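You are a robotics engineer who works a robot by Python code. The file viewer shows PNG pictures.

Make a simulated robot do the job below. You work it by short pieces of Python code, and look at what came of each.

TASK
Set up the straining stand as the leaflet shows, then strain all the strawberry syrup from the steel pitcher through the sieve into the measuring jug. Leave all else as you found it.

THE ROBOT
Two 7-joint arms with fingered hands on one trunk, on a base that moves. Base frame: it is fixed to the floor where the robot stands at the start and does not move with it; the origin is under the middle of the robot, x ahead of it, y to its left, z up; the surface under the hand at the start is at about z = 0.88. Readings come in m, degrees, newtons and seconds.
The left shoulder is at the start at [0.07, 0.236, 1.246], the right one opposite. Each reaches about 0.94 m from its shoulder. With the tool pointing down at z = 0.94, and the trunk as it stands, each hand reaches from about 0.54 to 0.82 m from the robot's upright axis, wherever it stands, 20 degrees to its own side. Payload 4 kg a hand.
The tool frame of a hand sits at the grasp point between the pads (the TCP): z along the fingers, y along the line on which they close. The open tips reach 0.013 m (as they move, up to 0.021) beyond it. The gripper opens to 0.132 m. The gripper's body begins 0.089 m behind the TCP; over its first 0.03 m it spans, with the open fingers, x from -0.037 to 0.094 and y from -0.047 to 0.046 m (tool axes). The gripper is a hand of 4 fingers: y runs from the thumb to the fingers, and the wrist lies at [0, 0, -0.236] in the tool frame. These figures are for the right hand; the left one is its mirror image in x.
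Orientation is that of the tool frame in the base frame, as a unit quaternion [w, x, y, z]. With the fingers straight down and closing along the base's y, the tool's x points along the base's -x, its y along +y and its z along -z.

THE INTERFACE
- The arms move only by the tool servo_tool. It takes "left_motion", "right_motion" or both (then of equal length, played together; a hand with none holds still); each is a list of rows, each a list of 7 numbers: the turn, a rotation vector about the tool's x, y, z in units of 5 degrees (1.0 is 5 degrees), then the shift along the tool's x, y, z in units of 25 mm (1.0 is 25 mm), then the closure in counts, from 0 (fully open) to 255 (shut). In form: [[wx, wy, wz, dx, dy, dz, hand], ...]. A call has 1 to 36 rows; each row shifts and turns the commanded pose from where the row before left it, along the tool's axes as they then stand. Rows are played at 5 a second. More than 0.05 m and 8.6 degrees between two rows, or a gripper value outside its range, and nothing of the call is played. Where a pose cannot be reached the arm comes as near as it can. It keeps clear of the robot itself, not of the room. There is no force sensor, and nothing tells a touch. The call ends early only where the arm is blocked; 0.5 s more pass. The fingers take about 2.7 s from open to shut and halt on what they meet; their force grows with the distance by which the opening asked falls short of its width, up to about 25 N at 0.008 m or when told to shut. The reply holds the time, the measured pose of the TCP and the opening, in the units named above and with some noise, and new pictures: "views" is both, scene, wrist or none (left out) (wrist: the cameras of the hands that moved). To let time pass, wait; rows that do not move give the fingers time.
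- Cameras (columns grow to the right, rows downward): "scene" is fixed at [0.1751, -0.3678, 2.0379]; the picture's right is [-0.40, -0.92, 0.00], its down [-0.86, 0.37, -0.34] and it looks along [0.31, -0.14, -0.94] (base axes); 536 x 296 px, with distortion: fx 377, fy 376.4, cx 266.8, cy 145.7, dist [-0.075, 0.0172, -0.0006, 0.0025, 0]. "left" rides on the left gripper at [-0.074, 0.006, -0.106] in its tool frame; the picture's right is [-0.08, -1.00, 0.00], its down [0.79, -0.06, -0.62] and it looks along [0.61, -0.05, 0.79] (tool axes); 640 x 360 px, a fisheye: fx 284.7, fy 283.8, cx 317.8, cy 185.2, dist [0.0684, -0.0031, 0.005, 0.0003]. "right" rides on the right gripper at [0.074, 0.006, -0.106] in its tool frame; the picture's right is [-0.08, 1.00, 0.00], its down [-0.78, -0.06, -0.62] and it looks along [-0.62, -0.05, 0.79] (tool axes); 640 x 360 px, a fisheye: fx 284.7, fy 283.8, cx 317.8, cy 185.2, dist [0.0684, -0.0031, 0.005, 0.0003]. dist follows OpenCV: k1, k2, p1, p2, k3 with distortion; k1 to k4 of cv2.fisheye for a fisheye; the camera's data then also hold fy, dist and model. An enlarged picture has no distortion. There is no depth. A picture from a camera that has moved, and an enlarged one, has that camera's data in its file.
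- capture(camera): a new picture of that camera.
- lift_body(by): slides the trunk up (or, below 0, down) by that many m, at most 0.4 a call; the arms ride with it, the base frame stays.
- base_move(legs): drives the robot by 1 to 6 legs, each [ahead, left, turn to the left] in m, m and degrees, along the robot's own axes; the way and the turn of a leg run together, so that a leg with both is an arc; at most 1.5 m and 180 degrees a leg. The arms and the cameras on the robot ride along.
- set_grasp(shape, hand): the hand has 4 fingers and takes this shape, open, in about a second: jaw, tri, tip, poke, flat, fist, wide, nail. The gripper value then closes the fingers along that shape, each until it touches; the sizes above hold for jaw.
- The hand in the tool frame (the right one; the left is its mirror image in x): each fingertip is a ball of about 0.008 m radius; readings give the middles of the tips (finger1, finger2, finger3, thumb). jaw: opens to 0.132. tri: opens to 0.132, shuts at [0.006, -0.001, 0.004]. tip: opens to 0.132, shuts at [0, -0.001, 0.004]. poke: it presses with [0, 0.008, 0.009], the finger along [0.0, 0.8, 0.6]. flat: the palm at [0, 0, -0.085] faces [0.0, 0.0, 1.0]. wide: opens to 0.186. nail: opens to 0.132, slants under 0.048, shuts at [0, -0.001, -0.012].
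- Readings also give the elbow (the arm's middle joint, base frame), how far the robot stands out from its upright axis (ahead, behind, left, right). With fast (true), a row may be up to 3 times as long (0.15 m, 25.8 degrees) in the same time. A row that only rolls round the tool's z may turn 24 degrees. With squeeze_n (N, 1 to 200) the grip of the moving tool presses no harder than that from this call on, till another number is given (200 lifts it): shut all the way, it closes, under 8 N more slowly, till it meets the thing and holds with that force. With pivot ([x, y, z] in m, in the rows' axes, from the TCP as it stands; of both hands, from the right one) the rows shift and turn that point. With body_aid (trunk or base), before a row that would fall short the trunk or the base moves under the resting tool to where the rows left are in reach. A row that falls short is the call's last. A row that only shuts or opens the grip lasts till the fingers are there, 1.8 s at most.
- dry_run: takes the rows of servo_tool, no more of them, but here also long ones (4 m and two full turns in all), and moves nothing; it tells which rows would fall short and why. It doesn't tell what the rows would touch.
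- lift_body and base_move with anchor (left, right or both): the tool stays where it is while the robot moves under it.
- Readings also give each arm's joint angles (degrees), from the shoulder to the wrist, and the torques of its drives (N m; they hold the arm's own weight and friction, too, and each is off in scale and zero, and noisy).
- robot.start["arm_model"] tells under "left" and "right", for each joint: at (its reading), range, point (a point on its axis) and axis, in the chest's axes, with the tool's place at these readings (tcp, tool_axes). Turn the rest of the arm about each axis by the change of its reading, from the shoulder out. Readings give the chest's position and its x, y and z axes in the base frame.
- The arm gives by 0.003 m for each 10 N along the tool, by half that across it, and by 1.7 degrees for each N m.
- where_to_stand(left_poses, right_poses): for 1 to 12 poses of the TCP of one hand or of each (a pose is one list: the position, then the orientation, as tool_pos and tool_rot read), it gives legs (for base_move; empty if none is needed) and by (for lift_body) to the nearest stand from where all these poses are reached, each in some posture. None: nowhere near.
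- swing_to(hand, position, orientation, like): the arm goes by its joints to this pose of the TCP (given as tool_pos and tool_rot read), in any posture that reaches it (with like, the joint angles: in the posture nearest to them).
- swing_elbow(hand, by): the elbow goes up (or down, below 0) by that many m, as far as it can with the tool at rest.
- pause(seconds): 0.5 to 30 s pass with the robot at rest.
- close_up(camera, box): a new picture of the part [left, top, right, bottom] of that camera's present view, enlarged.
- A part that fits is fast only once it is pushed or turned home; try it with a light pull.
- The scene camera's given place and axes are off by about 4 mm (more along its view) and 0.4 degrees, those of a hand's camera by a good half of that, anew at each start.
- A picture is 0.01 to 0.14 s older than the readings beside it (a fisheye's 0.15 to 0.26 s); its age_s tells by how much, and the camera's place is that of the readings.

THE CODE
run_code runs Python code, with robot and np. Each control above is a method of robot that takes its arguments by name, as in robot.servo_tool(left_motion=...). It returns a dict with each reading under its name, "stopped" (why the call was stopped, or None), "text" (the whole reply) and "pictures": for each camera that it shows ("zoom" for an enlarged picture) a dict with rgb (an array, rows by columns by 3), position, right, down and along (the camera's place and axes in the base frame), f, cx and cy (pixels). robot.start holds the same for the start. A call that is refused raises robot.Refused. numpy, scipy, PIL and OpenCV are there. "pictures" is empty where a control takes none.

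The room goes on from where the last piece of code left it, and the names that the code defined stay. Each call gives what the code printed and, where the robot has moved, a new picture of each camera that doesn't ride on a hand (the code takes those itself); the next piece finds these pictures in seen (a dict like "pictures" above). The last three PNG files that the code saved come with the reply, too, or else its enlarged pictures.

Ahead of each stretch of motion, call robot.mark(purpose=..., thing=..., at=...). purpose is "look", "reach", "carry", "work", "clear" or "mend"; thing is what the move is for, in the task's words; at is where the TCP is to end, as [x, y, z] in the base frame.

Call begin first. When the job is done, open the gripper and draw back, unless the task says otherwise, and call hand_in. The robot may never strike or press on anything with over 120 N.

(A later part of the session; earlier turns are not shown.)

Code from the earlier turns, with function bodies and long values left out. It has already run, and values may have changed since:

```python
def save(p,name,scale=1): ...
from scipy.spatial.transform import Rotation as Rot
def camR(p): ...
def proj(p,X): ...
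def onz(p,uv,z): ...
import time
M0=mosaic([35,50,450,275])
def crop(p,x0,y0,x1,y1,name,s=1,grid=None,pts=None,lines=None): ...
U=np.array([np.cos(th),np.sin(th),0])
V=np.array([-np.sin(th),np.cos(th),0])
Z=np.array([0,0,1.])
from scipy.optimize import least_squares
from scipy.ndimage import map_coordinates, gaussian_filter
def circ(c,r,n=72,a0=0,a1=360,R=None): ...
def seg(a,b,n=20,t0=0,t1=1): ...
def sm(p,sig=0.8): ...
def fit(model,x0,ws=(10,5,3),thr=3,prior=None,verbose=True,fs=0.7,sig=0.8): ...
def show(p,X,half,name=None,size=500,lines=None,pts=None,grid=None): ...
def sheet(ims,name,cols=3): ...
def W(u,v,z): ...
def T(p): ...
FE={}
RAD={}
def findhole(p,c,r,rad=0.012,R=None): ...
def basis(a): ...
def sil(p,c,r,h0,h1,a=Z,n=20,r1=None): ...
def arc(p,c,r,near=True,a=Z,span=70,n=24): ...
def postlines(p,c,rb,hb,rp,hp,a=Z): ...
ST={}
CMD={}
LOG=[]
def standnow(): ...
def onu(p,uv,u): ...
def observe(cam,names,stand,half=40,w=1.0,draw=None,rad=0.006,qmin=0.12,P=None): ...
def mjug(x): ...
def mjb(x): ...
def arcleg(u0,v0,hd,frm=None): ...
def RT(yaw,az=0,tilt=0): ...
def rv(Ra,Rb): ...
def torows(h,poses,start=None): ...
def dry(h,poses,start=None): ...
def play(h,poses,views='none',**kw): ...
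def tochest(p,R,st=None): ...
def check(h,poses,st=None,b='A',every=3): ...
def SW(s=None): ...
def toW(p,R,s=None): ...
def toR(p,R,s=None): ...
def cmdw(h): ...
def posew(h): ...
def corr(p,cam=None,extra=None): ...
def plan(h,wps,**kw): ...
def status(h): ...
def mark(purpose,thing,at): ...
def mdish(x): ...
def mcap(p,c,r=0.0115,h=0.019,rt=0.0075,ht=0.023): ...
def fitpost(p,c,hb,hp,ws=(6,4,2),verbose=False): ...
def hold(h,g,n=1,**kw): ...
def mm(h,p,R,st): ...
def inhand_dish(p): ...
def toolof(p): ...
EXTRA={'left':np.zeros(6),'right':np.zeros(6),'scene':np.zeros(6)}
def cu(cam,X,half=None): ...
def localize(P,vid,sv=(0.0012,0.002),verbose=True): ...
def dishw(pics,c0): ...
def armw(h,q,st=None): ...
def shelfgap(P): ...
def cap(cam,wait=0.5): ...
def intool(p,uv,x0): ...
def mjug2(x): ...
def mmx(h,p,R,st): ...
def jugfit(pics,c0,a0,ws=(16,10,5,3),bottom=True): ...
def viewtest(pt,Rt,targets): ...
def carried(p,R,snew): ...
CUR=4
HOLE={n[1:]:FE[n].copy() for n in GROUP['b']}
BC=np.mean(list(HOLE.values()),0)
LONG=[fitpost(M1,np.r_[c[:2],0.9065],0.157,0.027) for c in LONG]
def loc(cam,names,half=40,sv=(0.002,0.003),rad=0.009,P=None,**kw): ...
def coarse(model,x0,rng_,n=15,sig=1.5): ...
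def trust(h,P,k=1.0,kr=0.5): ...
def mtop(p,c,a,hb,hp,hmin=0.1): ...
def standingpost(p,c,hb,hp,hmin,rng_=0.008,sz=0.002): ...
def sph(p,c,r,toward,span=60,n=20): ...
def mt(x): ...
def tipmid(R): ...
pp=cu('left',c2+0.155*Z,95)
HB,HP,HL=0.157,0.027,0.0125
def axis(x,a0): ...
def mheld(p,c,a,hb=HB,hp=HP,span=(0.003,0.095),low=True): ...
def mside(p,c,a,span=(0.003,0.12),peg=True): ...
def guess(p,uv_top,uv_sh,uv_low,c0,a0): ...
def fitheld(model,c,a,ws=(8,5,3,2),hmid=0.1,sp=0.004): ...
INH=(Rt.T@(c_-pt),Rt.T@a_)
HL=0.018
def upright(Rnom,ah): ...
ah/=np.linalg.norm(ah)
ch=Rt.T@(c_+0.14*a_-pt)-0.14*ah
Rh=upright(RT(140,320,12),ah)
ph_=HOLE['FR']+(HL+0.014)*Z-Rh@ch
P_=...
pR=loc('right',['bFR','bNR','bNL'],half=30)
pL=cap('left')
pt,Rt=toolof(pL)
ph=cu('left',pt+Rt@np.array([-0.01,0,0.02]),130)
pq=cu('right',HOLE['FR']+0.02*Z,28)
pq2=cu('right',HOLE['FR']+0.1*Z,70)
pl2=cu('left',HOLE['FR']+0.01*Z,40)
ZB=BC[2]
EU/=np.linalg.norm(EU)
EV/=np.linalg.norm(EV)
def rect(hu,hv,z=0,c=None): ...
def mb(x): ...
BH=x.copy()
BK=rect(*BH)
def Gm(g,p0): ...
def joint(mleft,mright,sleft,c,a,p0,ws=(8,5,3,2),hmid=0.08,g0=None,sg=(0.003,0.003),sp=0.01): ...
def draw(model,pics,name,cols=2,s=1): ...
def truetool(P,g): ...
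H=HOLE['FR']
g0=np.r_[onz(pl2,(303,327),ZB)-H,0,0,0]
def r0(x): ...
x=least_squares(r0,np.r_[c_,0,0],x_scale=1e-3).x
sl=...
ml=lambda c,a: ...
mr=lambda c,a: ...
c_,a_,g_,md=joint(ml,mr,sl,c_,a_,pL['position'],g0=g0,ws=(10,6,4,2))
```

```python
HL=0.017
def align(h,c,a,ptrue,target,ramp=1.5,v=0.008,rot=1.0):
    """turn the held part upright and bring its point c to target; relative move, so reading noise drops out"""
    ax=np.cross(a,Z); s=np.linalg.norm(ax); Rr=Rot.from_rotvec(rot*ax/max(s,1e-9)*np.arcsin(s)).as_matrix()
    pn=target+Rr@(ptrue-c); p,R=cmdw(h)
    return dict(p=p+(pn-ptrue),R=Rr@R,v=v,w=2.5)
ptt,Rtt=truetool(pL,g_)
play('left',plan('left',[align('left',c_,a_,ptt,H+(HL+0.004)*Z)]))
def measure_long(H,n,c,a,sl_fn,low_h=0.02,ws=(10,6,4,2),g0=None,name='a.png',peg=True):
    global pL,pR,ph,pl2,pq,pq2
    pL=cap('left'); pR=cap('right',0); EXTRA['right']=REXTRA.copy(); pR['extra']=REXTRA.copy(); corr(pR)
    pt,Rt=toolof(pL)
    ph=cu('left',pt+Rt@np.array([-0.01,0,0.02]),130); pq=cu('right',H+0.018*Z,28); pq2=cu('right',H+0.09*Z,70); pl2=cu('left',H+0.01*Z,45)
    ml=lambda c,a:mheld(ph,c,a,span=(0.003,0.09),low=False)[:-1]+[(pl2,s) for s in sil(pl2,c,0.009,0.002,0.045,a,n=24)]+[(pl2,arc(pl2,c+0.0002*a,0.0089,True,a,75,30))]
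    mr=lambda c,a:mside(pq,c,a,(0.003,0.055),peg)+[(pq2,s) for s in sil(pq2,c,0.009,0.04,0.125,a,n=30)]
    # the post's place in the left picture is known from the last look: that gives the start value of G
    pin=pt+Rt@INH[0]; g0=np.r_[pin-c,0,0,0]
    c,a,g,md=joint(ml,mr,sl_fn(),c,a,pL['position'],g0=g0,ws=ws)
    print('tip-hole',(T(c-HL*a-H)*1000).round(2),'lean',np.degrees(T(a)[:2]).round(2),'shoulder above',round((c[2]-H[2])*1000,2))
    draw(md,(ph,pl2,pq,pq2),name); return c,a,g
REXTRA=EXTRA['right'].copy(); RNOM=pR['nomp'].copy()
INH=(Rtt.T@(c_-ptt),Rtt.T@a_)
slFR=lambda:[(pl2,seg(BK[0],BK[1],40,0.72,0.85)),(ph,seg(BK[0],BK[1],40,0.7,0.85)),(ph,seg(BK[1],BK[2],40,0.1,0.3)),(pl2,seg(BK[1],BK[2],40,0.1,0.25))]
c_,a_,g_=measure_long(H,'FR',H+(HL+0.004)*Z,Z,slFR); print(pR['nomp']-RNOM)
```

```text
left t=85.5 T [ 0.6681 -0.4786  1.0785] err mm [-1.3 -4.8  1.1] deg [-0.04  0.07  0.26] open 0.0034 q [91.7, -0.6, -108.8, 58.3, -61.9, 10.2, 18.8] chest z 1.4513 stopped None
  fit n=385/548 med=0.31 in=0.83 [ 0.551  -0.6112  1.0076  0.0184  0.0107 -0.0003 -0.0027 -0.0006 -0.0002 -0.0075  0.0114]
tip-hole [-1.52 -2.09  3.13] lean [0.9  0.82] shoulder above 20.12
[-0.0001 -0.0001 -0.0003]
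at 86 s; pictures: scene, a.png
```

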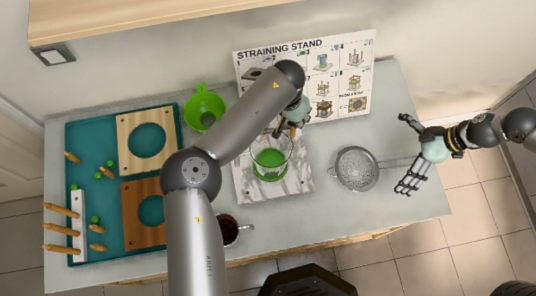

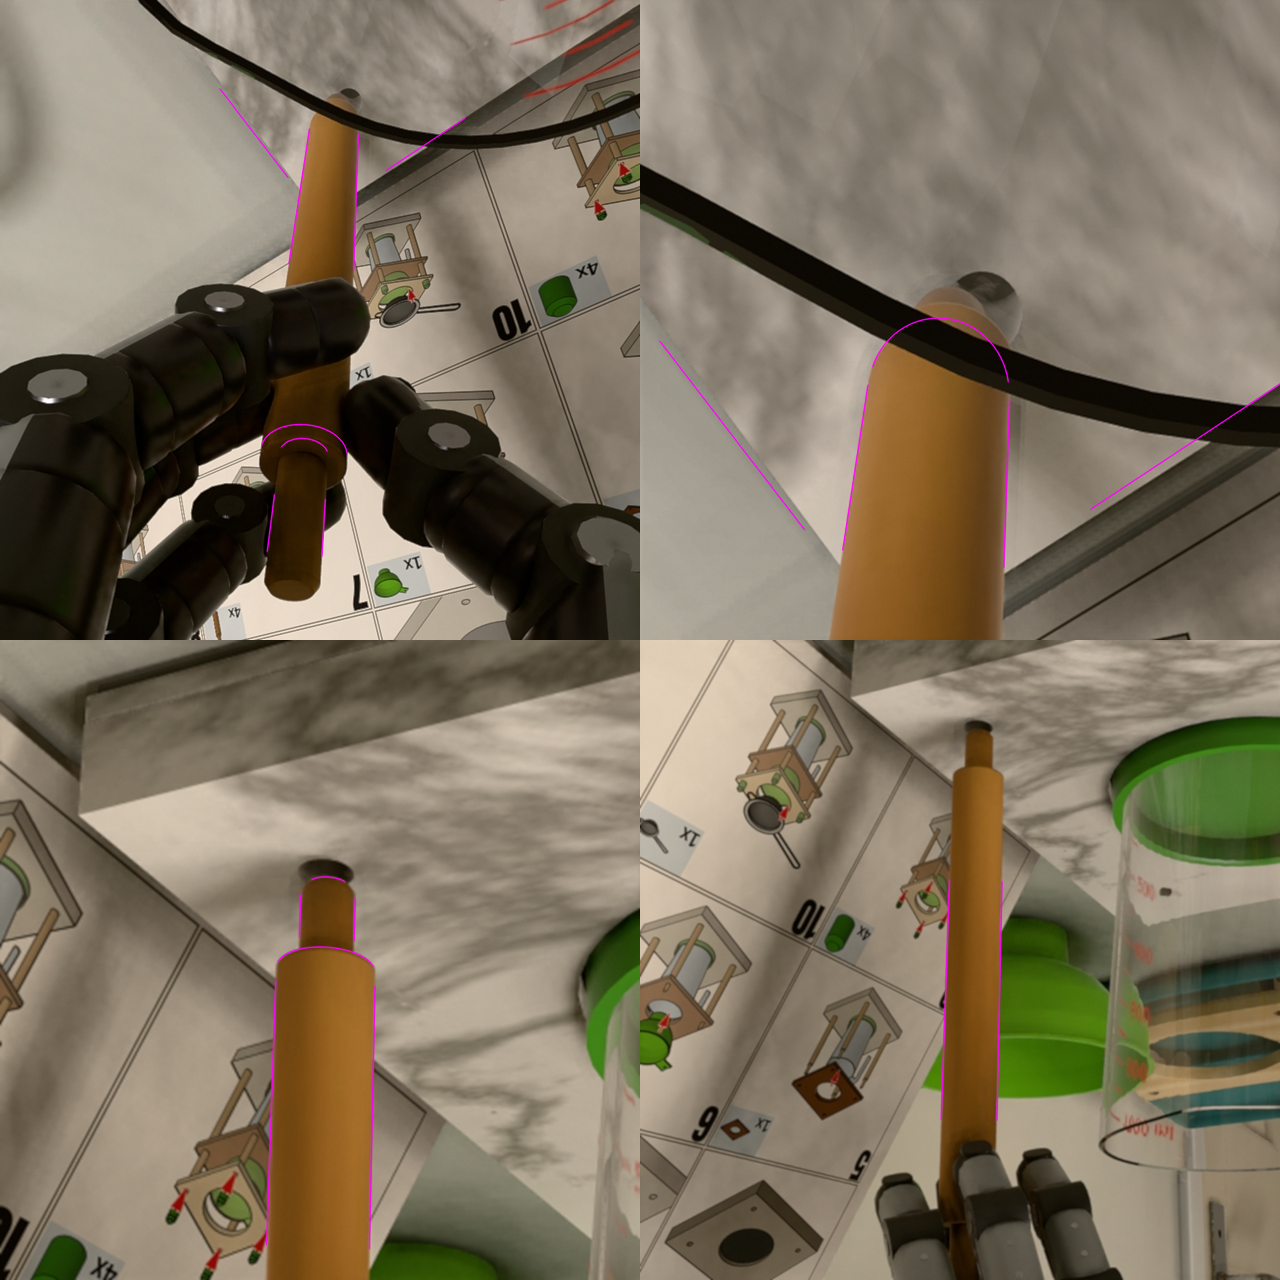

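```python
def locstatic(sleft,p0,ws=(30,18,10,5,3),sg=(0.003,0.001),g0=None):
    return fit(lambda g:[(m[0],Gm(g,p0)(m[1]))+tuple(m[2:]) for m in sleft],np.zeros(6) if g0 is None else g0,ws,thr=1.2,prior=lambda g:np.r_[g[:3]/sg[0],g[3:]/sg[1]])
def ungm(g,p0,c,a):
    Rg=Rot.from_rotvec(g[3:]).as_matrix(); return Rg.T@(c-p0-g[:3])+p0,Rg.T@a
def measure_long(H,sl_fn,name='a.png',peg=True,lowarc=True,fresh=True,w0=10):
    global pL,pR,ph,pl2,pq,pq2,INH
    if fresh:
        pL=cap('left'); pR=cap('right',0); EXTRA['right']=REXTRA.copy(); pR['extra']=REXTRA.copy(); corr(pR); pt,Rt=toolof(pL)
        ph=cu('left',pt+Rt@np.array([-0.01,0,0.02]),130); pq=cu('right',H+0.018*Z,28); pq2=cu('right',H+0.09*Z,70); pl2=cu('left',H+0.01*Z,60)
    pt,Rt=toolof(pL); p0=pL['position']
    ml=lambda c,a:mheld(ph,c,a,span=(0.012,0.09),low=False)[:-1]+[(pl2,s) for s in sil(pl2,c,0.009,0.012,0.045,a,n=24)]+([(pl2,arc(pl2,c+0.0002*a,0.0089,True,a,75,30))] if lowarc else [])
    mr=lambda c,a:mside(pq,c,a,(0.003,0.055),peg)+[(pq2,s) for s in sil(pq2,c,0.009,0.04,0.125,a,n=30)]
    sl=sl_fn(); g=locstatic(sl,p0)
    c,a=fitheld(ml,pt+Rt@INH[0],Rt@INH[1],(w0,6,3),sp=0.001); c,a=ungm(g,p0,c,a)
    # slide along the post's axis and sideways till the right picture agrees
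    c2,a2=fitheld(mr,c,a,(24,14,7,3),sp=0.002); Gc=Gm(g,p0)(c); g[:3]+=(c-c2)
    c,a,g,md=joint(ml,mr,sl,c2,a,p0,g0=g,ws=(14,8,4,2),sg=(0.002,0.001))
    print('tip-hole',(T(c-HL*a-H)*1000).round(2),'lean',np.degrees(T(a)[:2]).round(2),'shoulder above',round((c[2]-H[2])*1000,2))
    ptt,Rtt=truetool(pL,g); new=(Rtt.T@(c-ptt),Rtt.T@a); print('moved in hand mm',((new[0]+0.143*new[1]-INH[0]-0.143*INH[1])*1000).round(1),'deg',np.degrees(new[1]-INH[1]).round(1)); INH=new
    draw(md,(ph,pl2,pq,pq2),name); return c,a,g
c_,a_,g_=measure_long(H,slFR,lowarc=False,fresh=False)
```

```text
fit n=134/160 med=0.19 in=0.79 [ 0.0038 -0.0007  0.0006 -0.     -0.0001 -0.0002]
  fit n=167/172 med=0.24 in=0.87 [ 0.5532 -0.6133  1.0301 -0.003   0.0028]
  fit n=157/186 med=0.42 in=0.78 [ 0.555  -0.607   1.0325  0.1729  0.1924]
  fit n=366/518 med=0.31 in=0.86 [ 0.5386 -0.6253  1.0185  0.0094  0.0084  0.0118  0.0123 -0.0079  0.     -0.016  -0.0001]
tip-hole [-11.06 -19.04  14.03] lean [1.16 1.13] shoulder above 31.02
moved in hand mm [-1.7  0.1 -2.7] deg [-0.8  0.  -0.2]
at 86 s; pictures: a.png
```

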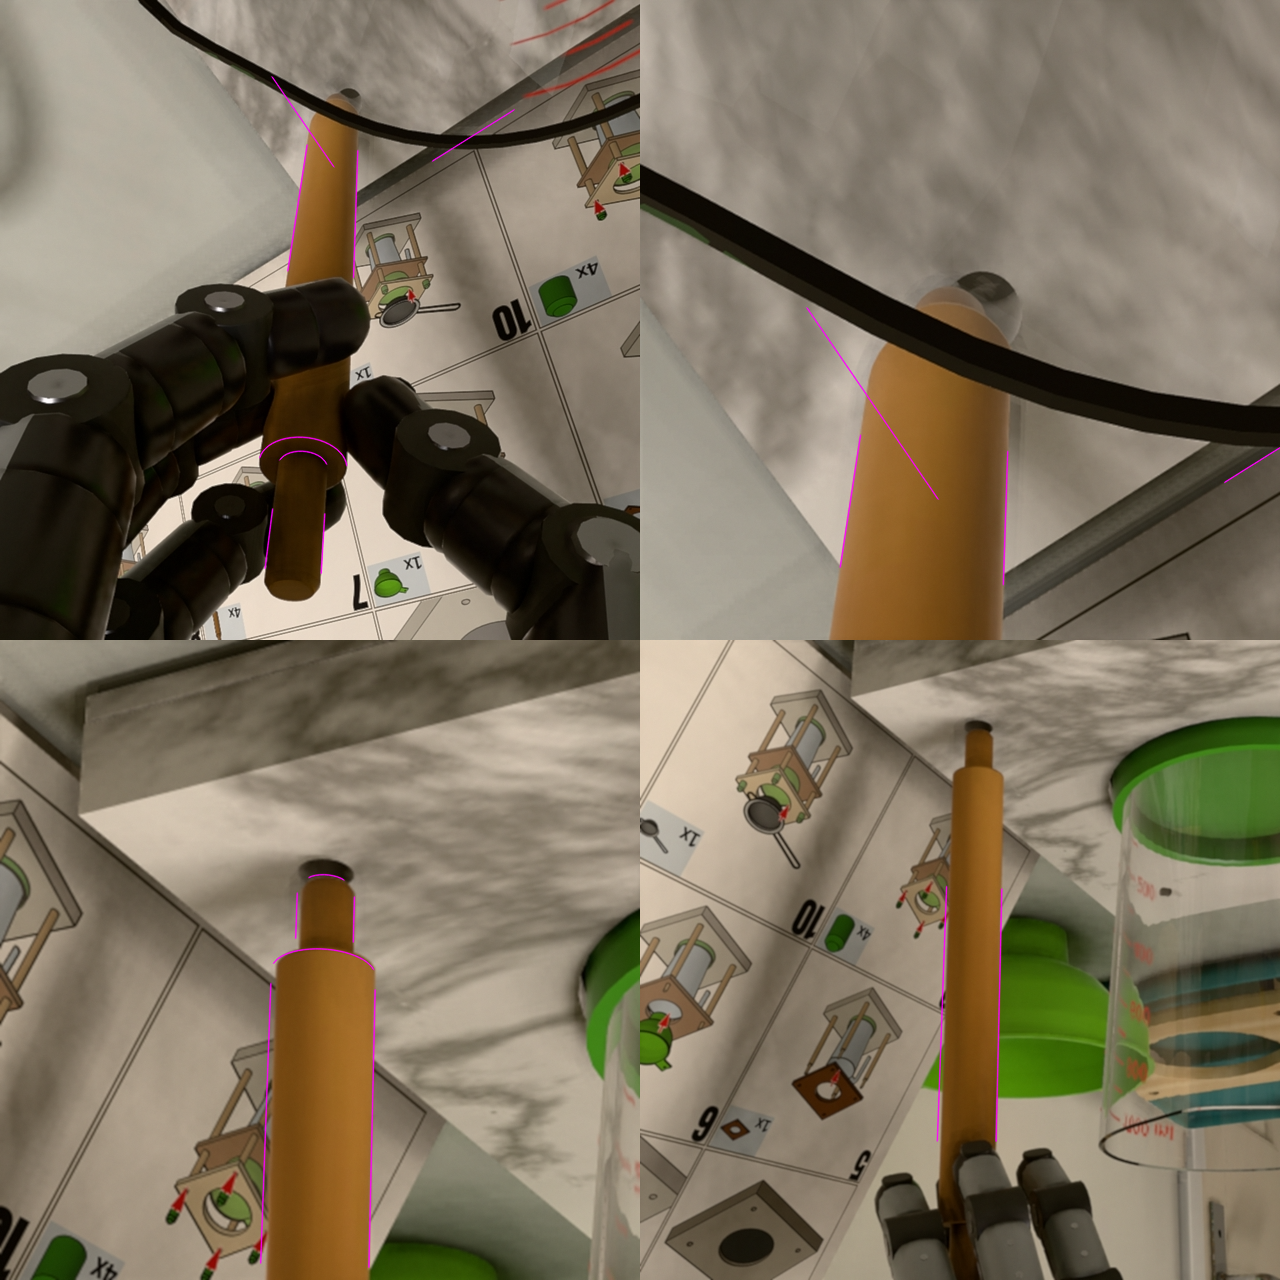

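```python
def scenehole(names):
    for n in names:
        ps_=cu('scene',FE[n]); c,rr,qq=findhole(ps_,FE[n],RAD[n],0.002); print(n,(T(c-FE[n])*1000).round(2),round(qq,2))
scenehole(['bNR'])
ps=cu('scene',H+0.03*Z)
def mscene(p,c,a,span=(0.003,0.06)): return [(p,s) for s in sil(p,c,0.009,span[0],span[1],a,n=30)]+[(p,arc(p,c+0.0002*a,0.0089,True,a,75,24))]
mr=lambda c,a:mside(pq,c,a,(0.003,0.055))+[(pq2,s) for s in sil(pq2,c,0.009,0.04,0.125,a,n=30)]
c_,a_=fitheld(lambda c,a:mr(c,a)+mscene(ps,c,a),H+W(-0.002,-0.003,0.0205),Z+0.015*U+0.015*V,(8,5,3,2),hmid=0.03,sp=0.01)
print('tip-hole',(T(c_-HL*a_-H)*1000).round(2),'lean',np.degrees(T(a_)[:2]).round(2))
sheet([show(ps,H+0.03*Z,70,size=640,lines=[m[1] for m in mscene(ps,c_,a_)]+[circ(H,0.00515)]),crop(pq,0,0,640,640,None,1,lines=[m[1] for m in mr(c_,a_)[:6]]+[circ(H,0.00515)])],'a.png',2)
```

```text
bNR [-0.03  0.04  0.  ] 0.31
  fit n=246/270 med=0.36 in=0.83 [ 0.5508 -0.6109  0.957   0.0043  0.0027]
tip-hole [-1.09 -1.3   2.54] lean [1.07 1.06]
at 86 s; pictures: a.png
```

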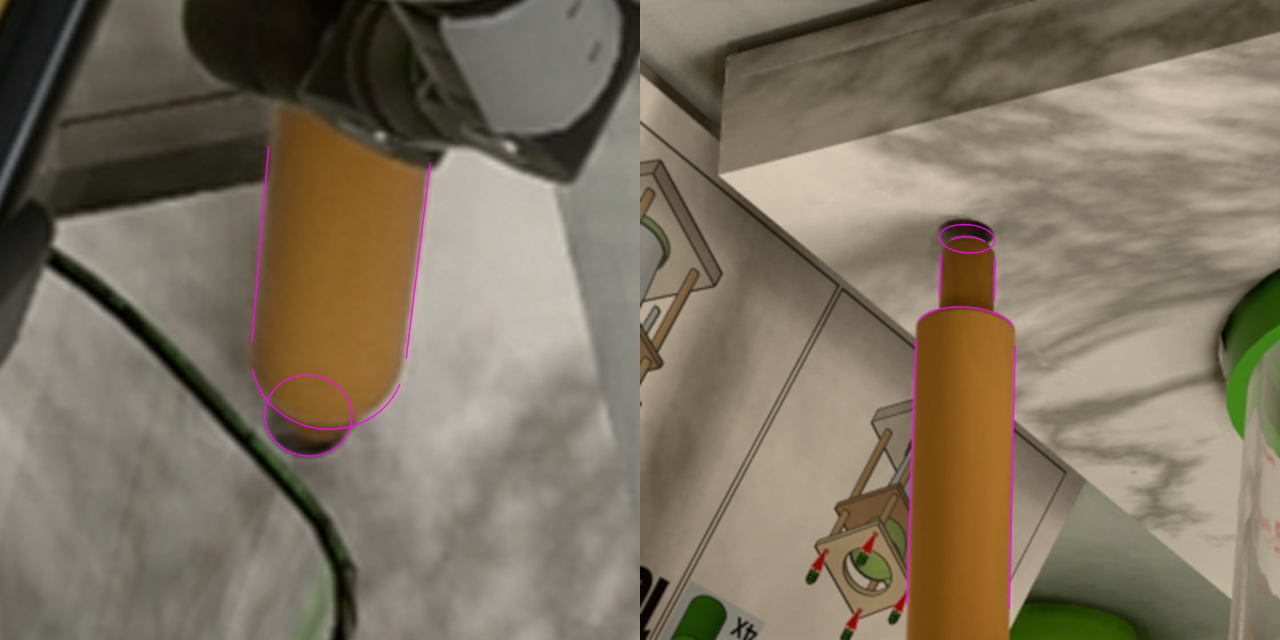

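```python
def edges(p,curve,w=6,thr=3,wt=None,sig=0.8,prefer=0.0):
    q=proj(p,curve); t=np.gradient(q,axis=0); t/=np.linalg.norm(t,axis=1)[:,None]+1e-12; n=np.stack([t[:,1],-t[:,0]],1)
    s=np.arange(-w-1,w+1.01,0.25); P=q[:,None,:]+s[None,:,None]*n[:,None,:]
    im=sm(p,sig); H,W_=im.shape[:2]
    val=np.stack([map_coordinates(im[...,i],[P[...,1],P[...,0]],order=1,mode='nearest') for i in range(3)],-1)
    d=(val[:,8:]-val[:,:-8])/2; ss=s[4:-4]
    if wt is None: g=np.linalg.norm(d,axis=-1)
    elif isinstance(wt,str): g=np.abs(d@{'o':np.array([1,0,-1.]),'g':np.array([-0.5,1,-0.5])}[wt])
    else: g=d@np.asarray(wt,float)
    k=np.argmax(g*np.exp(-prefer*(ss/w)**2),1); ar=np.arange(len(k)); kk=np.clip(k,2,len(ss)-3)
    a,b,c=g[ar,kk-2],g[ar,kk],g[ar,kk+2]; off=np.clip(0.5*(a-c)/np.minimum(a-2*b+c,-1e-6),-1,1)*0.5
    e=q+(ss[kk]+off)[:,None]*n
    ok=(g[ar,k]>thr)&(k>0)&(k<len(ss)-1)&(q[:,0]>2)&(q[:,0]<W_-3)&(q[:,1]>2)&(q[:,1]<H-3)
    return e,n,ok
def col(ms,w='o'): return [(m[0],m[1],w) for m in ms]
def locright(names,extra_edges=True):
    global pR
    pR=cap('right',0); v=observe('right',names,CUR,half=30,P=pR,rad=0.006); localize(pR,v,(0.002,0.002)); return pR
locright(['bNR','bNL'])
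pq=cu('right',H+0.018*Z,28); pq2=cu('right',H+0.09*Z,70)
sr=[(pq,arc(pq,H,0.00515,True,span=80,n=30)),(pq,seg(BK[1],BK[2],40,0.01,0.3)),(pq,seg(BK[0],BK[1],40,0.88,0.99))]
gr=locstatic(sr,pR['position'],ws=(8,5,3),sg=(0.002,0.001))
def applyg(pics,g,p0):
    Rg=Rot.from_rotvec(g[3:]).as_matrix()
    for p in pics:
        p['position']=Rg.T@(p['position']-p0-g[:3])+p0; p['right'],p['down'],p['along']=(Rg.T@camR(p).T).T
applyg([pq,pq2],gr,pR['position'].copy())
c_,a_=fitheld(lambda c,a:col(mr(c,a))+col(mscene(ps,c,a,(0.003,0.05))),c_,a_,(6,4,2),hmid=0.03,sp=0.01)
print('tip-hole',(T(c_-HL*a_-H)*1000).round(2),'lean',np.degrees(T(a_)[:2]).round(2))
sheet([show(ps,H+0.03*Z,70,size=640,lines=[m[1] for m in mscene(ps,c_,a_)]+[circ(H,0.00515)]),crop(pq,0,0,640,640,None,1,lines=[m[1] for m in mr(c_,a_)[:6]+sr]+[circ(H,0.00515)])],'a.png',2)
```

```text
bNR [-1.3 -3.3] 0.0103 0.49 ok
  bNL [-1.1 -3.2] 0.0101 0.45 ok
 loc right 2 [-0.3  1.5  1.5  0.1 -0.  -0.3] cost 1.7
  fit n=116/110 med=0.08 in=0.99 [ 0.0001 -0.0009 -0.0004  0.0015  0.0002 -0.0002]
  fit n=266/270 med=0.40 in=0.83 [ 0.5506 -0.6106  0.9585  0.0059  0.0077]
tip-hole [-1.52 -1.48  4.04] lean [1.31 1.57]
at 86 s; pictures: a.png
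```

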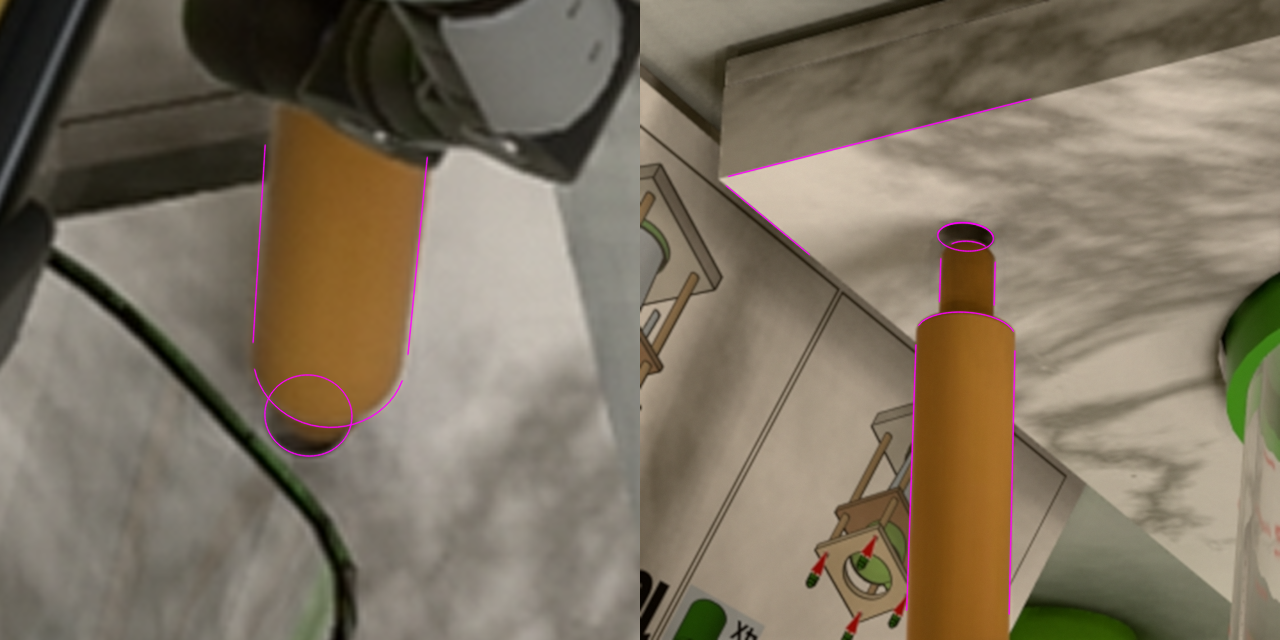

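```python
a_=Z+np.radians(1.1)*(U+V); a_/=np.linalg.norm(a_)
ptt=c_+0.1435*a_-0.0*Z
w1=align('left',c_,a_,ptt,H+(HL+0.002)*Z,v=0.002); w1['b']=0.0005
mark('carry','long post',H+0.139*Z)
play('left',plan('left',[w1,dict(d=-0.005*Z,v=0.002)])); print(ST['left_fingertips'])
def sidelook(H,c,a,sr_fn,names,peg=True,scene=True,name='a.png',ws=(10,6,4,2)):
    global pq,pq2,ps,pL
    time.sleep(0.4); locright(names); pq=cu('right',H+0.018*Z,28); pq2=cu('right',H+0.09*Z,70); ps=cu('scene',H+0.03*Z)
    sr=sr_fn(); gr=locstatic(sr,pR['position'],ws=(8,5,3),sg=(0.002,0.001)); applyg([pq,pq2],gr,pR['position'].copy())
    mr=lambda c,a:col(mside(pq,c,a,(0.003,0.055),peg)+[(pq2,s) for s in sil(pq2,c,0.009,0.04,0.125,a,n=30)])
    md=lambda c,a:mr(c,a)+(col(mscene(ps,c,a,(0.003,0.05))) if scene else [])
    c,a=fitheld(md,c,a,ws,hmid=0.03,sp=0.003)
    print('tip-hole',(T(c-HL*a-H)*1000).round(2),'lean',np.degrees(T(a)[:2]).round(2),'shoulder above',round((c[2]-H[2])*1000,2))
    pL=cap('left',0); M=md(c,a)
    sheet([show(ps,H+0.03*Z,70,size=640,lines=[m[1] for m in M if m[0] is ps]),crop(pq,0,0,640,640,None,1,lines=[m[1] for m in M+sr if m[0] is pq]),crop(pL,160,0,480,320,None,2),crop(pq2,0,0,640,640,None,1,lines=[m[1] for m in M if m[0] is pq2])],name,2)
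    return c,a
srFR=lambda:[(pq,seg(BK[1],BK[2],40,0.01,0.3)),(pq,seg(BK[0],BK[1],40,0.88,0.99))]
c_,a_=sidelook(H,H+(HL-0.003)*Z,Z,srFR,['bNR','bNL'],peg=False)
```

```text
left t=87.2 T [ 0.6666 -0.4807  1.0697] err mm [-1.1 -5.1 -0.7] deg [-0.01 -0.08  0.03] open 0.0034 q [91.2, -0.9, -109.2, 59.5, -61.5, 7.7, 19.7] chest z 1.4513 stopped None
[[-0.0232, -0.0014, 0.0027], [0.0, 0.016, 0.0062], [0.0225, -0.001, 0.0032], [0.0003, -0.0139, 0.0024]]
  bNR [-1.3 -3.2] 0.0103 0.48 ok
  bNL [-1.1 -3.3] 0.0101 0.44 ok
 loc right 2 [-0.4  1.5  1.4  0.  -0.  -0.3] cost 1.6
  fit n=86/80 med=0.05 in=1.00 [ 0.0003 -0.0004 -0.0001  0.      0.0002 -0.0003]
  fit n=243/248 med=0.40 in=0.91 [ 0.5512 -0.6105  0.9515 -0.0025 -0.0026]
tip-hole [ 0.17  0.14 -2.92] lean [-0.11 -0.18] shoulder above 14.08
at 87 s; pictures: scene, a.png
```

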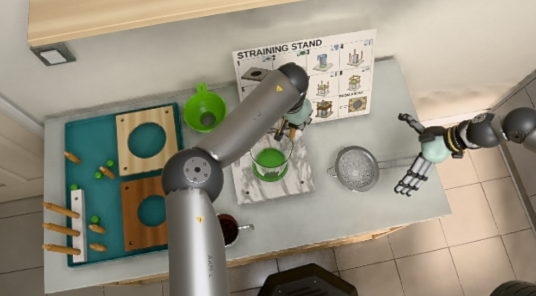

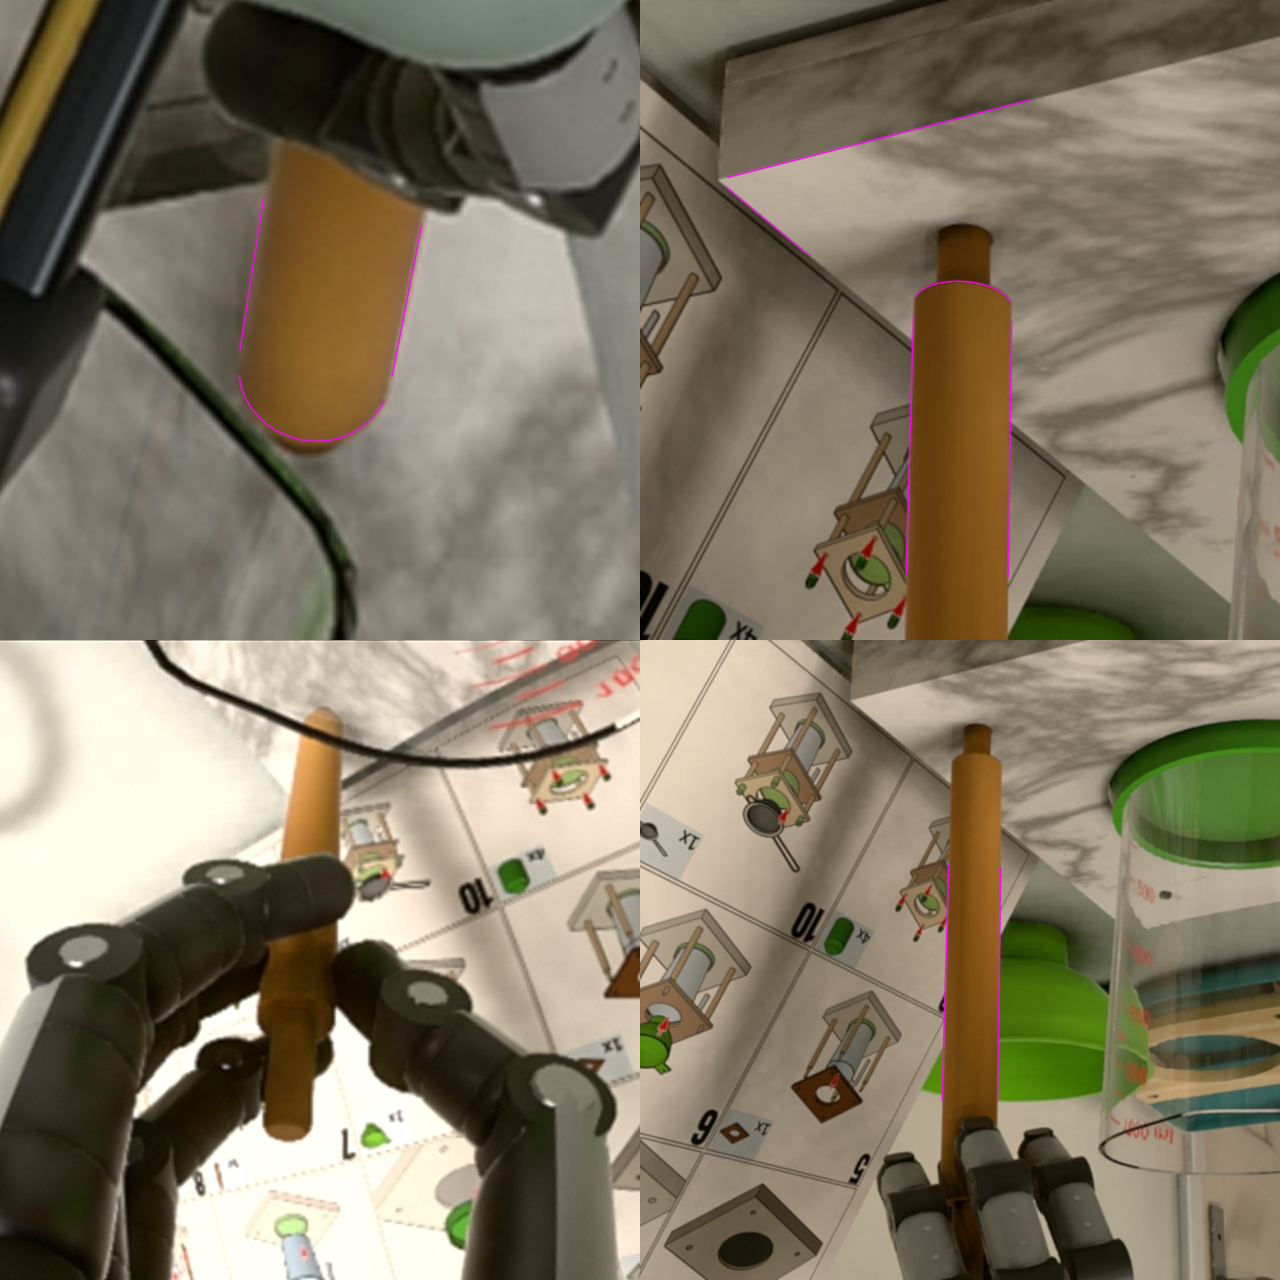

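```python
mark('work','long post',cmdw('left')[0]-0.016*Z)
play('left',plan('left',[dict(d=-0.0165*Z,v=0.004)])); print(ST['left_fingertips'],ST['left_joint torques'],LOG[-2]['left_joint torques'])
c_,a_=sidelook(H,H+0.001*Z,Z,srFR,['bNR','bNL'],peg=False,ws=(20,10,6,4,2))
```

```text
left t=88.8 T [ 0.6666 -0.4789  1.0571] err mm [-1.1 -3.3  3.2] deg [-0.04 -0.18  0.19] open 0.0034 q [89.8, -1.1, -109.8, 58.5, -60.3, 7.1, 19.1] chest z 1.4514 stopped None
[[-0.0232, -0.0014, 0.0027], [0.0002, 0.0151, 0.0061], [0.0225, -0.001, 0.0032], [0.0004, -0.0137, 0.0045]] [26.87, -0.25, 5.31, -0.18, 0.13, 0.23, -0.03] [30.44, 0.45, 6.35, -1.39, 0.62, -0.27, 0.04]
  bNR [-1.4 -3. ] 0.0103 0.48 ok
  bNL [-1.2 -3.1] 0.0101 0.47 ok
 loc right 2 [-0.5  1.5  1.4  0.1  0.  -0.4] cost 1.6
  fit n=86/80 med=0.05 in=1.00 [ 0.0003 -0.0004 -0.0001  0.      0.0001 -0.0002]
  fit n=243/248 med=0.42 in=0.91 [ 0.5513 -0.6104  0.9377  0.0037  0.0024]
tip-hole [  0.04   0.02 -16.73] lean [0.18 0.18] shoulder above 0.27
at 89 s; pictures: scene, a.png
```

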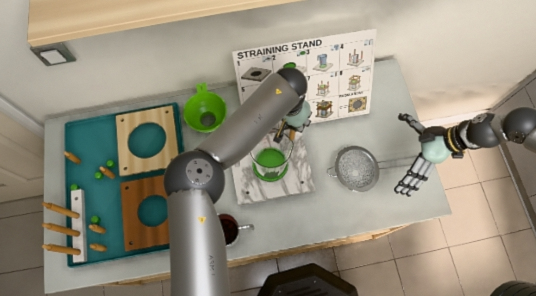

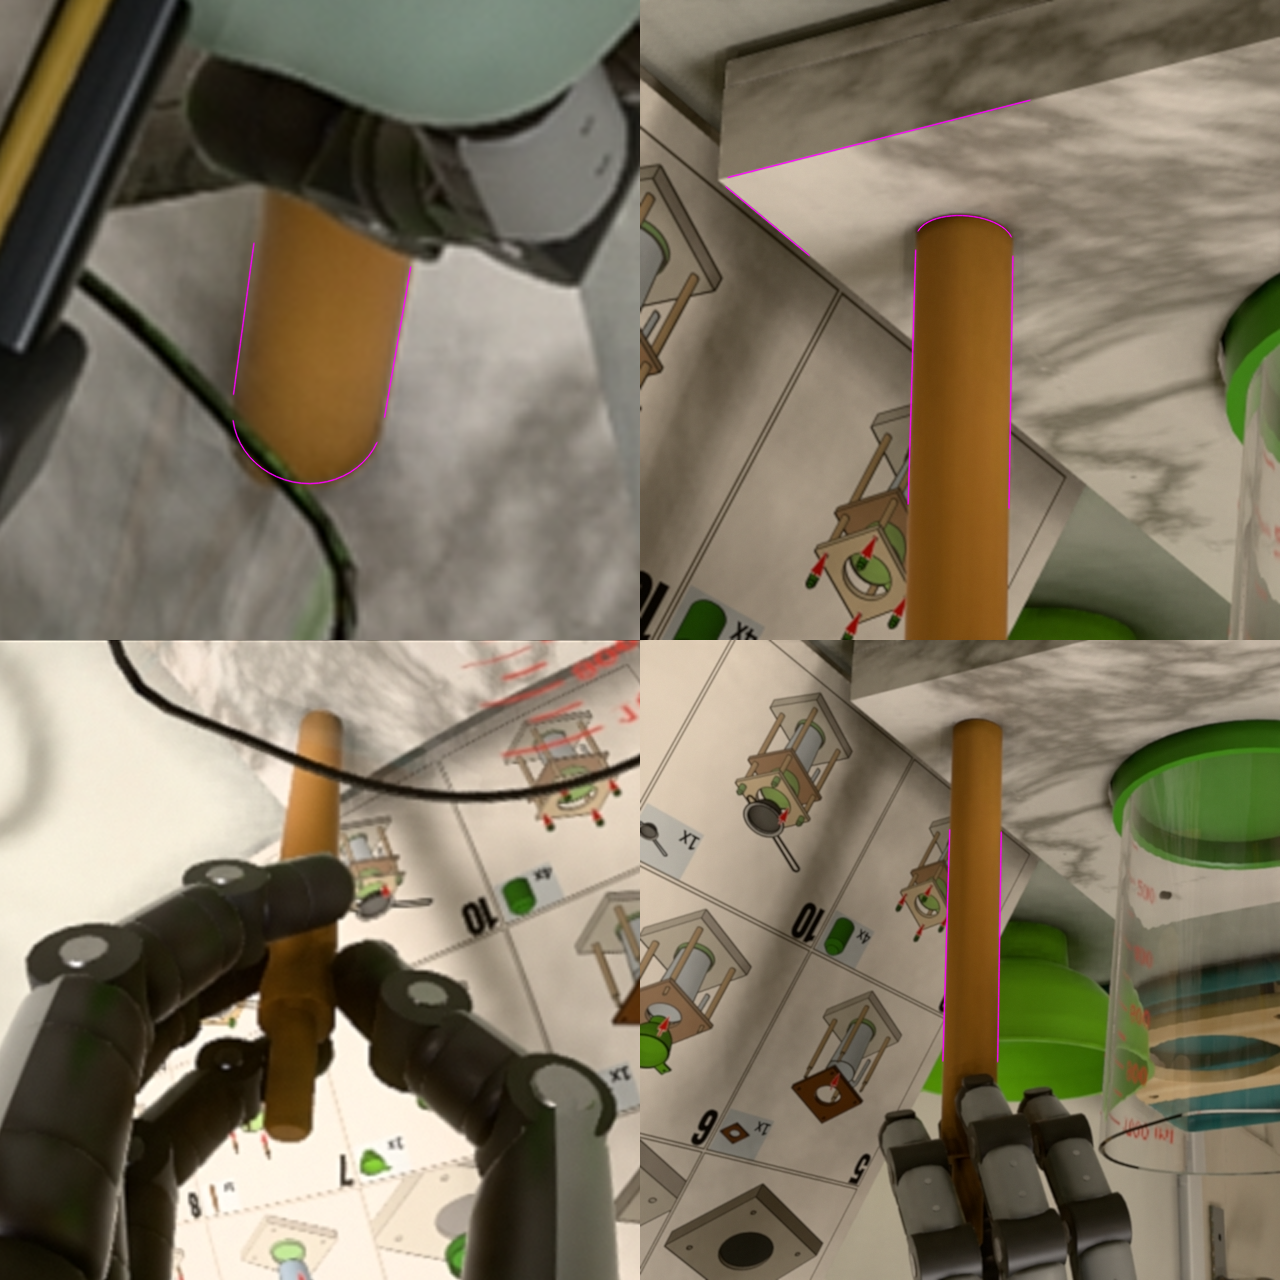

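```python
tq0=np.array(LOG[-2]['left_joint torques'])
play('left',plan('left',[dict(d=-0.002*Z,v=0.002)])); print(np.array(ST['left_joint torques'])-tq0,ST['left_fingertips'])
c_,a_=sidelook(H,c_,Z,srFR,['bNR','bNL'],peg=False,ws=(6,4,2))
play('left',plan('left',[dict(d=0.007*Z,v=0.003)])); print(np.array(ST['left_joint torques'])-tq0,ST['left_fingertips'])
c_,a_=sidelook(H,c_,Z,srFR,['bNR','bNL'],peg=False,ws=(20,10,6,4,2))
```

```text
left t=89.6 T [ 0.6665 -0.4804  1.0552] err mm [-1.2 -4.8  3.3] deg [-0.15 -0.15  0.18] open 0.004 q [89.7, -1.2, -109.8, 58.3, -60.2, 7.1, 19.0] chest z 1.4518 stopped None
[-4.32 -0.15 -1.63  0.48 -0.57  0.21 -0.02] [[-0.0232, -0.0014, 0.0027], [0.0003, 0.015, 0.0062], [0.0225, -0.001, 0.0032], [0.0004, -0.0137, 0.0045]]
  bNR [-1.3 -3.4] 0.0103 0.48 ok
  bNL [-1.1 -3.5] 0.0101 0.45 ok
 loc right 2 [-0.3  1.6  1.4 -0.   0.  -0.3] cost 1.6
  fit n=86/80 med=0.05 in=1.00 [ 0.0002 -0.0004 -0.0001  0.0001  0.0002 -0.0003]
  fit n=243/248 med=0.43 in=0.93 [ 0.5513 -0.6104  0.9377  0.0055  0.0008]
tip-hole [ -0.1    0.07 -16.73] lean [0.3  0.11] shoulder above 0.27
left t=91.0 T [ 0.6662 -0.4802  1.0581] err mm [-1.5 -4.7 -0.8] deg [-0.12 -0.04  0.07] open 0.0037 q [89.9, -1.2, -109.6, 58.5, -60.7, 7.2, 19.1] chest z 1.4533 stopped None
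[ 2.02  0.71 -0.01 -0.26  0.18 -0.15 -0.07] [[-0.0224, 0.0021, 0.0039], [0.0004, 0.0153, 0.0069], [0.0234, 0.002, 0.0045], [-0.0002, -0.0164, 0.0041]]
  bNR [-1.3 -3. ] 0.0103 0.47 ok
  bNL [-1.1 -3. ] 0.0101 0.46 ok
 loc right 2 [-0.4  1.4  1.3  0.  -0.  -0.3] cost 1.5
  fit n=86/80 med=0.06 in=1.00 [ 0.0003 -0.0004 -0.0001  0.0001  0.0003 -0.0003]
  fit n=243/248 med=0.42 in=0.91 [ 0.5513 -0.6103  0.9377  0.0051  0.003 ]
tip-hole [ -0.06   0.05 -16.76] lean [0.25 0.23] shoulder above 0.24
at 91 s; pictures: scene, a.png
```

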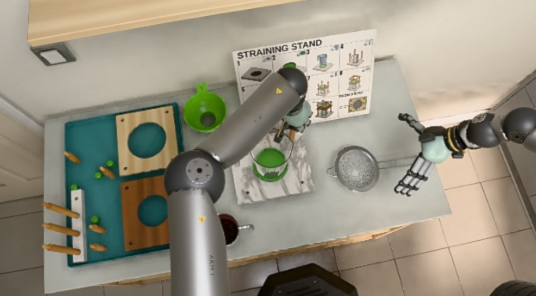

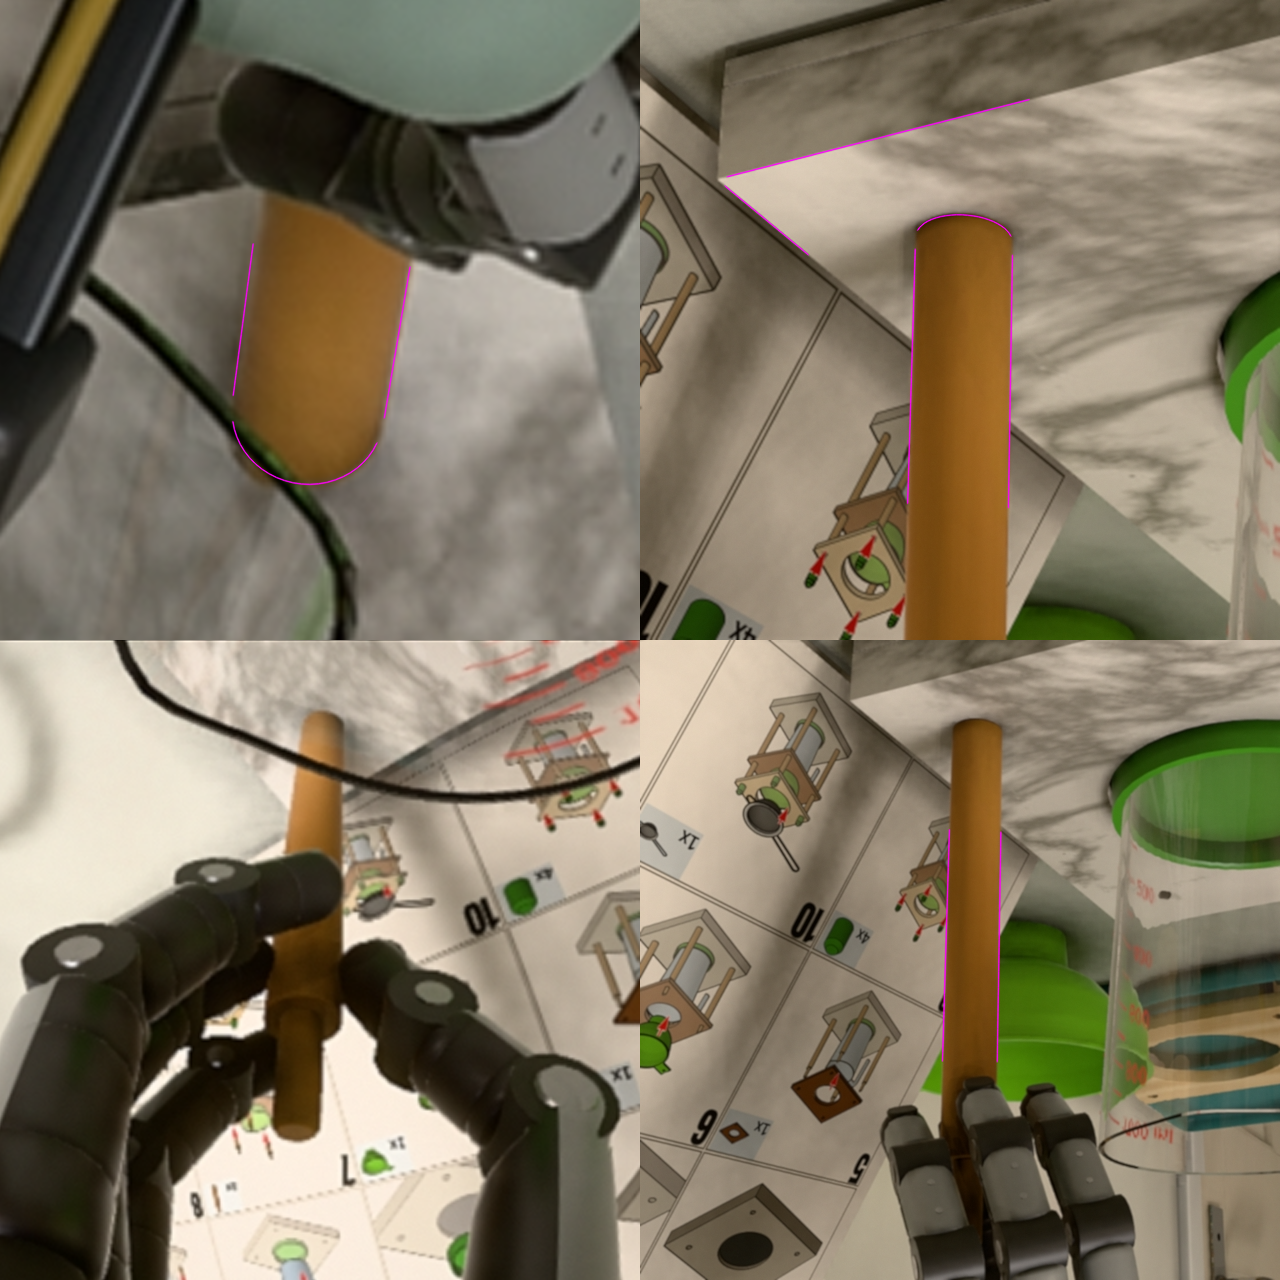

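```python
TIPM=np.array([0.001,0.0018,0.0044])
def hover_post(c,Rp,via,top=0.184,g=175):
    gp=c+0.143*Z-tipmid(Rp)
    P_=plan('left',via+[dict(p=gp+W(-0.003,-0.025,0.075),R=Rp,g=g,b=0.02),dict(p=gp+0.056*Z,v=0.02)],g0=g)
    return P_,gp
def grab_long(c,Rp,names):
    global pL,pp,INH
    pL=loc('left',names); pp=cu('left',c+0.15*Z,75); c1=standingpost(pp,c,HB,HP,0.11,0.004,sz=0.0007); print('post seen',(T(c1-c)*1000).round(1)); trust('left',pL)
    im1=crop(pp,0,0,640,640,None,1,lines=[m[1] for m in mtop(pp,c1,Z,HB,HP,0.11)])
    gp=np.r_[c1[:2],c[2]+0.143]-tipmid(Rp)
    play('left',plan('left',[dict(p=gp+0.04*Z,R=Rp,v=0.02,b=0.005),dict(p=gp,v=0.02)]))
    pL=cap('left'); pt,Rt=toolof(pL); c0=pt+tipmid(Rt)-0.143*Z; pp=cu('left',c0+0.155*Z,95); c2=standingpost(pp,c0,HB,HP,0.11,0.004)
    dd=np.r_[(c2-c0)[:2],0]; print('off at the bottom',(T(c2-c0)*1000).round(1))
    sheet([im1,crop(pp,0,0,640,640,None,1,lines=[m[1] for m in mtop(pp,c2,Z,HB,HP,0.11)])],'a.png',2)
    INH=(Rt.T@(c2-pt-dd),Rt.T@Z); return dd
def close_lift(dd,sq=11,lift=0.03):
    p,R=CMD['left']
    play('left',[(p+dd*0.6,R,190),(p+dd,R,205),(p+dd,R,255)]+plan('left',[dict(d=lift*Z,v=0.012)],start=(p+dd,R),g0=255),squeeze_n=sq); print(ST['left_fingertips'])
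mark('clear','long post',cmdw('left')[0]+0.06*Z)
p,R=CMD['left']; play('left',[(p-0.002*Z,R,240),(p-0.002*Z,R,178)]+plan('left',[dict(d=0.06*Z,v=0.025)],start=(p-0.002*Z,R),g0=178))
c_,a_=sidelook(H,c_,Z,srFR,['bNR','bNL'],peg=False,ws=(6,4,2),name='b.png')
Rp=RT(170,350,7); P_,gp=hover_post(LONG[2],Rp,[dict(p=W(0.62,-0.3,1.135),b=0.06)]); dry('left',P_)
mark('reach','long post',gp); play('left',P_)
dd=grab_long(LONG[2],Rp,['dFL','dFR','lNL','lNR'])
```

```text
left t=93.7 T [ 0.6652 -0.4801  1.1178] err mm [-2.6 -4.6  0.9] deg [-0.15 -0.15  0.18] open 0.04 q [95.1, 0.5, -106.2, 62.2, -65.6, 8.9, 20.5] chest z 1.4533 stopped None
  bNR [-1.2 -3.2] 0.0103 0.48 ok
  bNL [-1.1 -3.3] 0.0101 0.45 ok
 loc right 2 [-0.3  1.5  1.3  0.   0.  -0.3] cost 1.5
  fit n=86/80 med=0.07 in=1.00 [ 0.0003 -0.0004 -0.0001  0.      0.0003 -0.0003]
  fit n=243/248 med=0.42 in=0.91 [ 0.5513 -0.6103  0.9377  0.0036  0.0022]
tip-hole [ -0.04   0.07 -16.73] lean [0.17 0.17] shoulder above 0.27
every row is in reach
left t=98.8 T [0.541  0.2156 1.1116] err mm [ 0.1 -3.9  1.9] deg [ 0.32 -0.12 -0.12] open 0.041 q [98.6, 59.4, -118.2, 47.3, -70.3, 19.9, -23.2] chest z 1.454 stopped None
  dFL [ 0.3 -5.8] 0.0119 0.49 ok
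  dFR [ 0.3 -5.9] 0.0119 0.42 ok
  lNL [0.5 3.2] 0.0114 0.02 skip
  lNR [ 0.5 -6. ] 0.0117 0.07 skip
 loc left 2 [ 4.8 -0.5 -0.4  0.3  1.6  0.7] cost 7.0
  fit n=120/132 med=0.56 in=0.75 [0.5746 0.0978 0.0027]
post seen [-1.1 -0.5  2.7]
 trust [-0.1  1.1  0.7] [ 0.27 -0.24 -0.02]
left t=100.2 T [0.5386 0.2141 1.0524] err mm [-1.2 -4.9 -1.3] deg [-0.25 -0.02 -0.16] open 0.041 q [90.1, 57.5, -116.8, 44.0, -63.6, 22.0, -22.0] chest z 1.454 stopped None
  fit n=107/132 med=0.38 in=0.80 [0.5748 0.0941 0.0013]
off at the bottom [0.7 1.9 1.3]
at 100 s; pictures: scene, b.png, a.png
```

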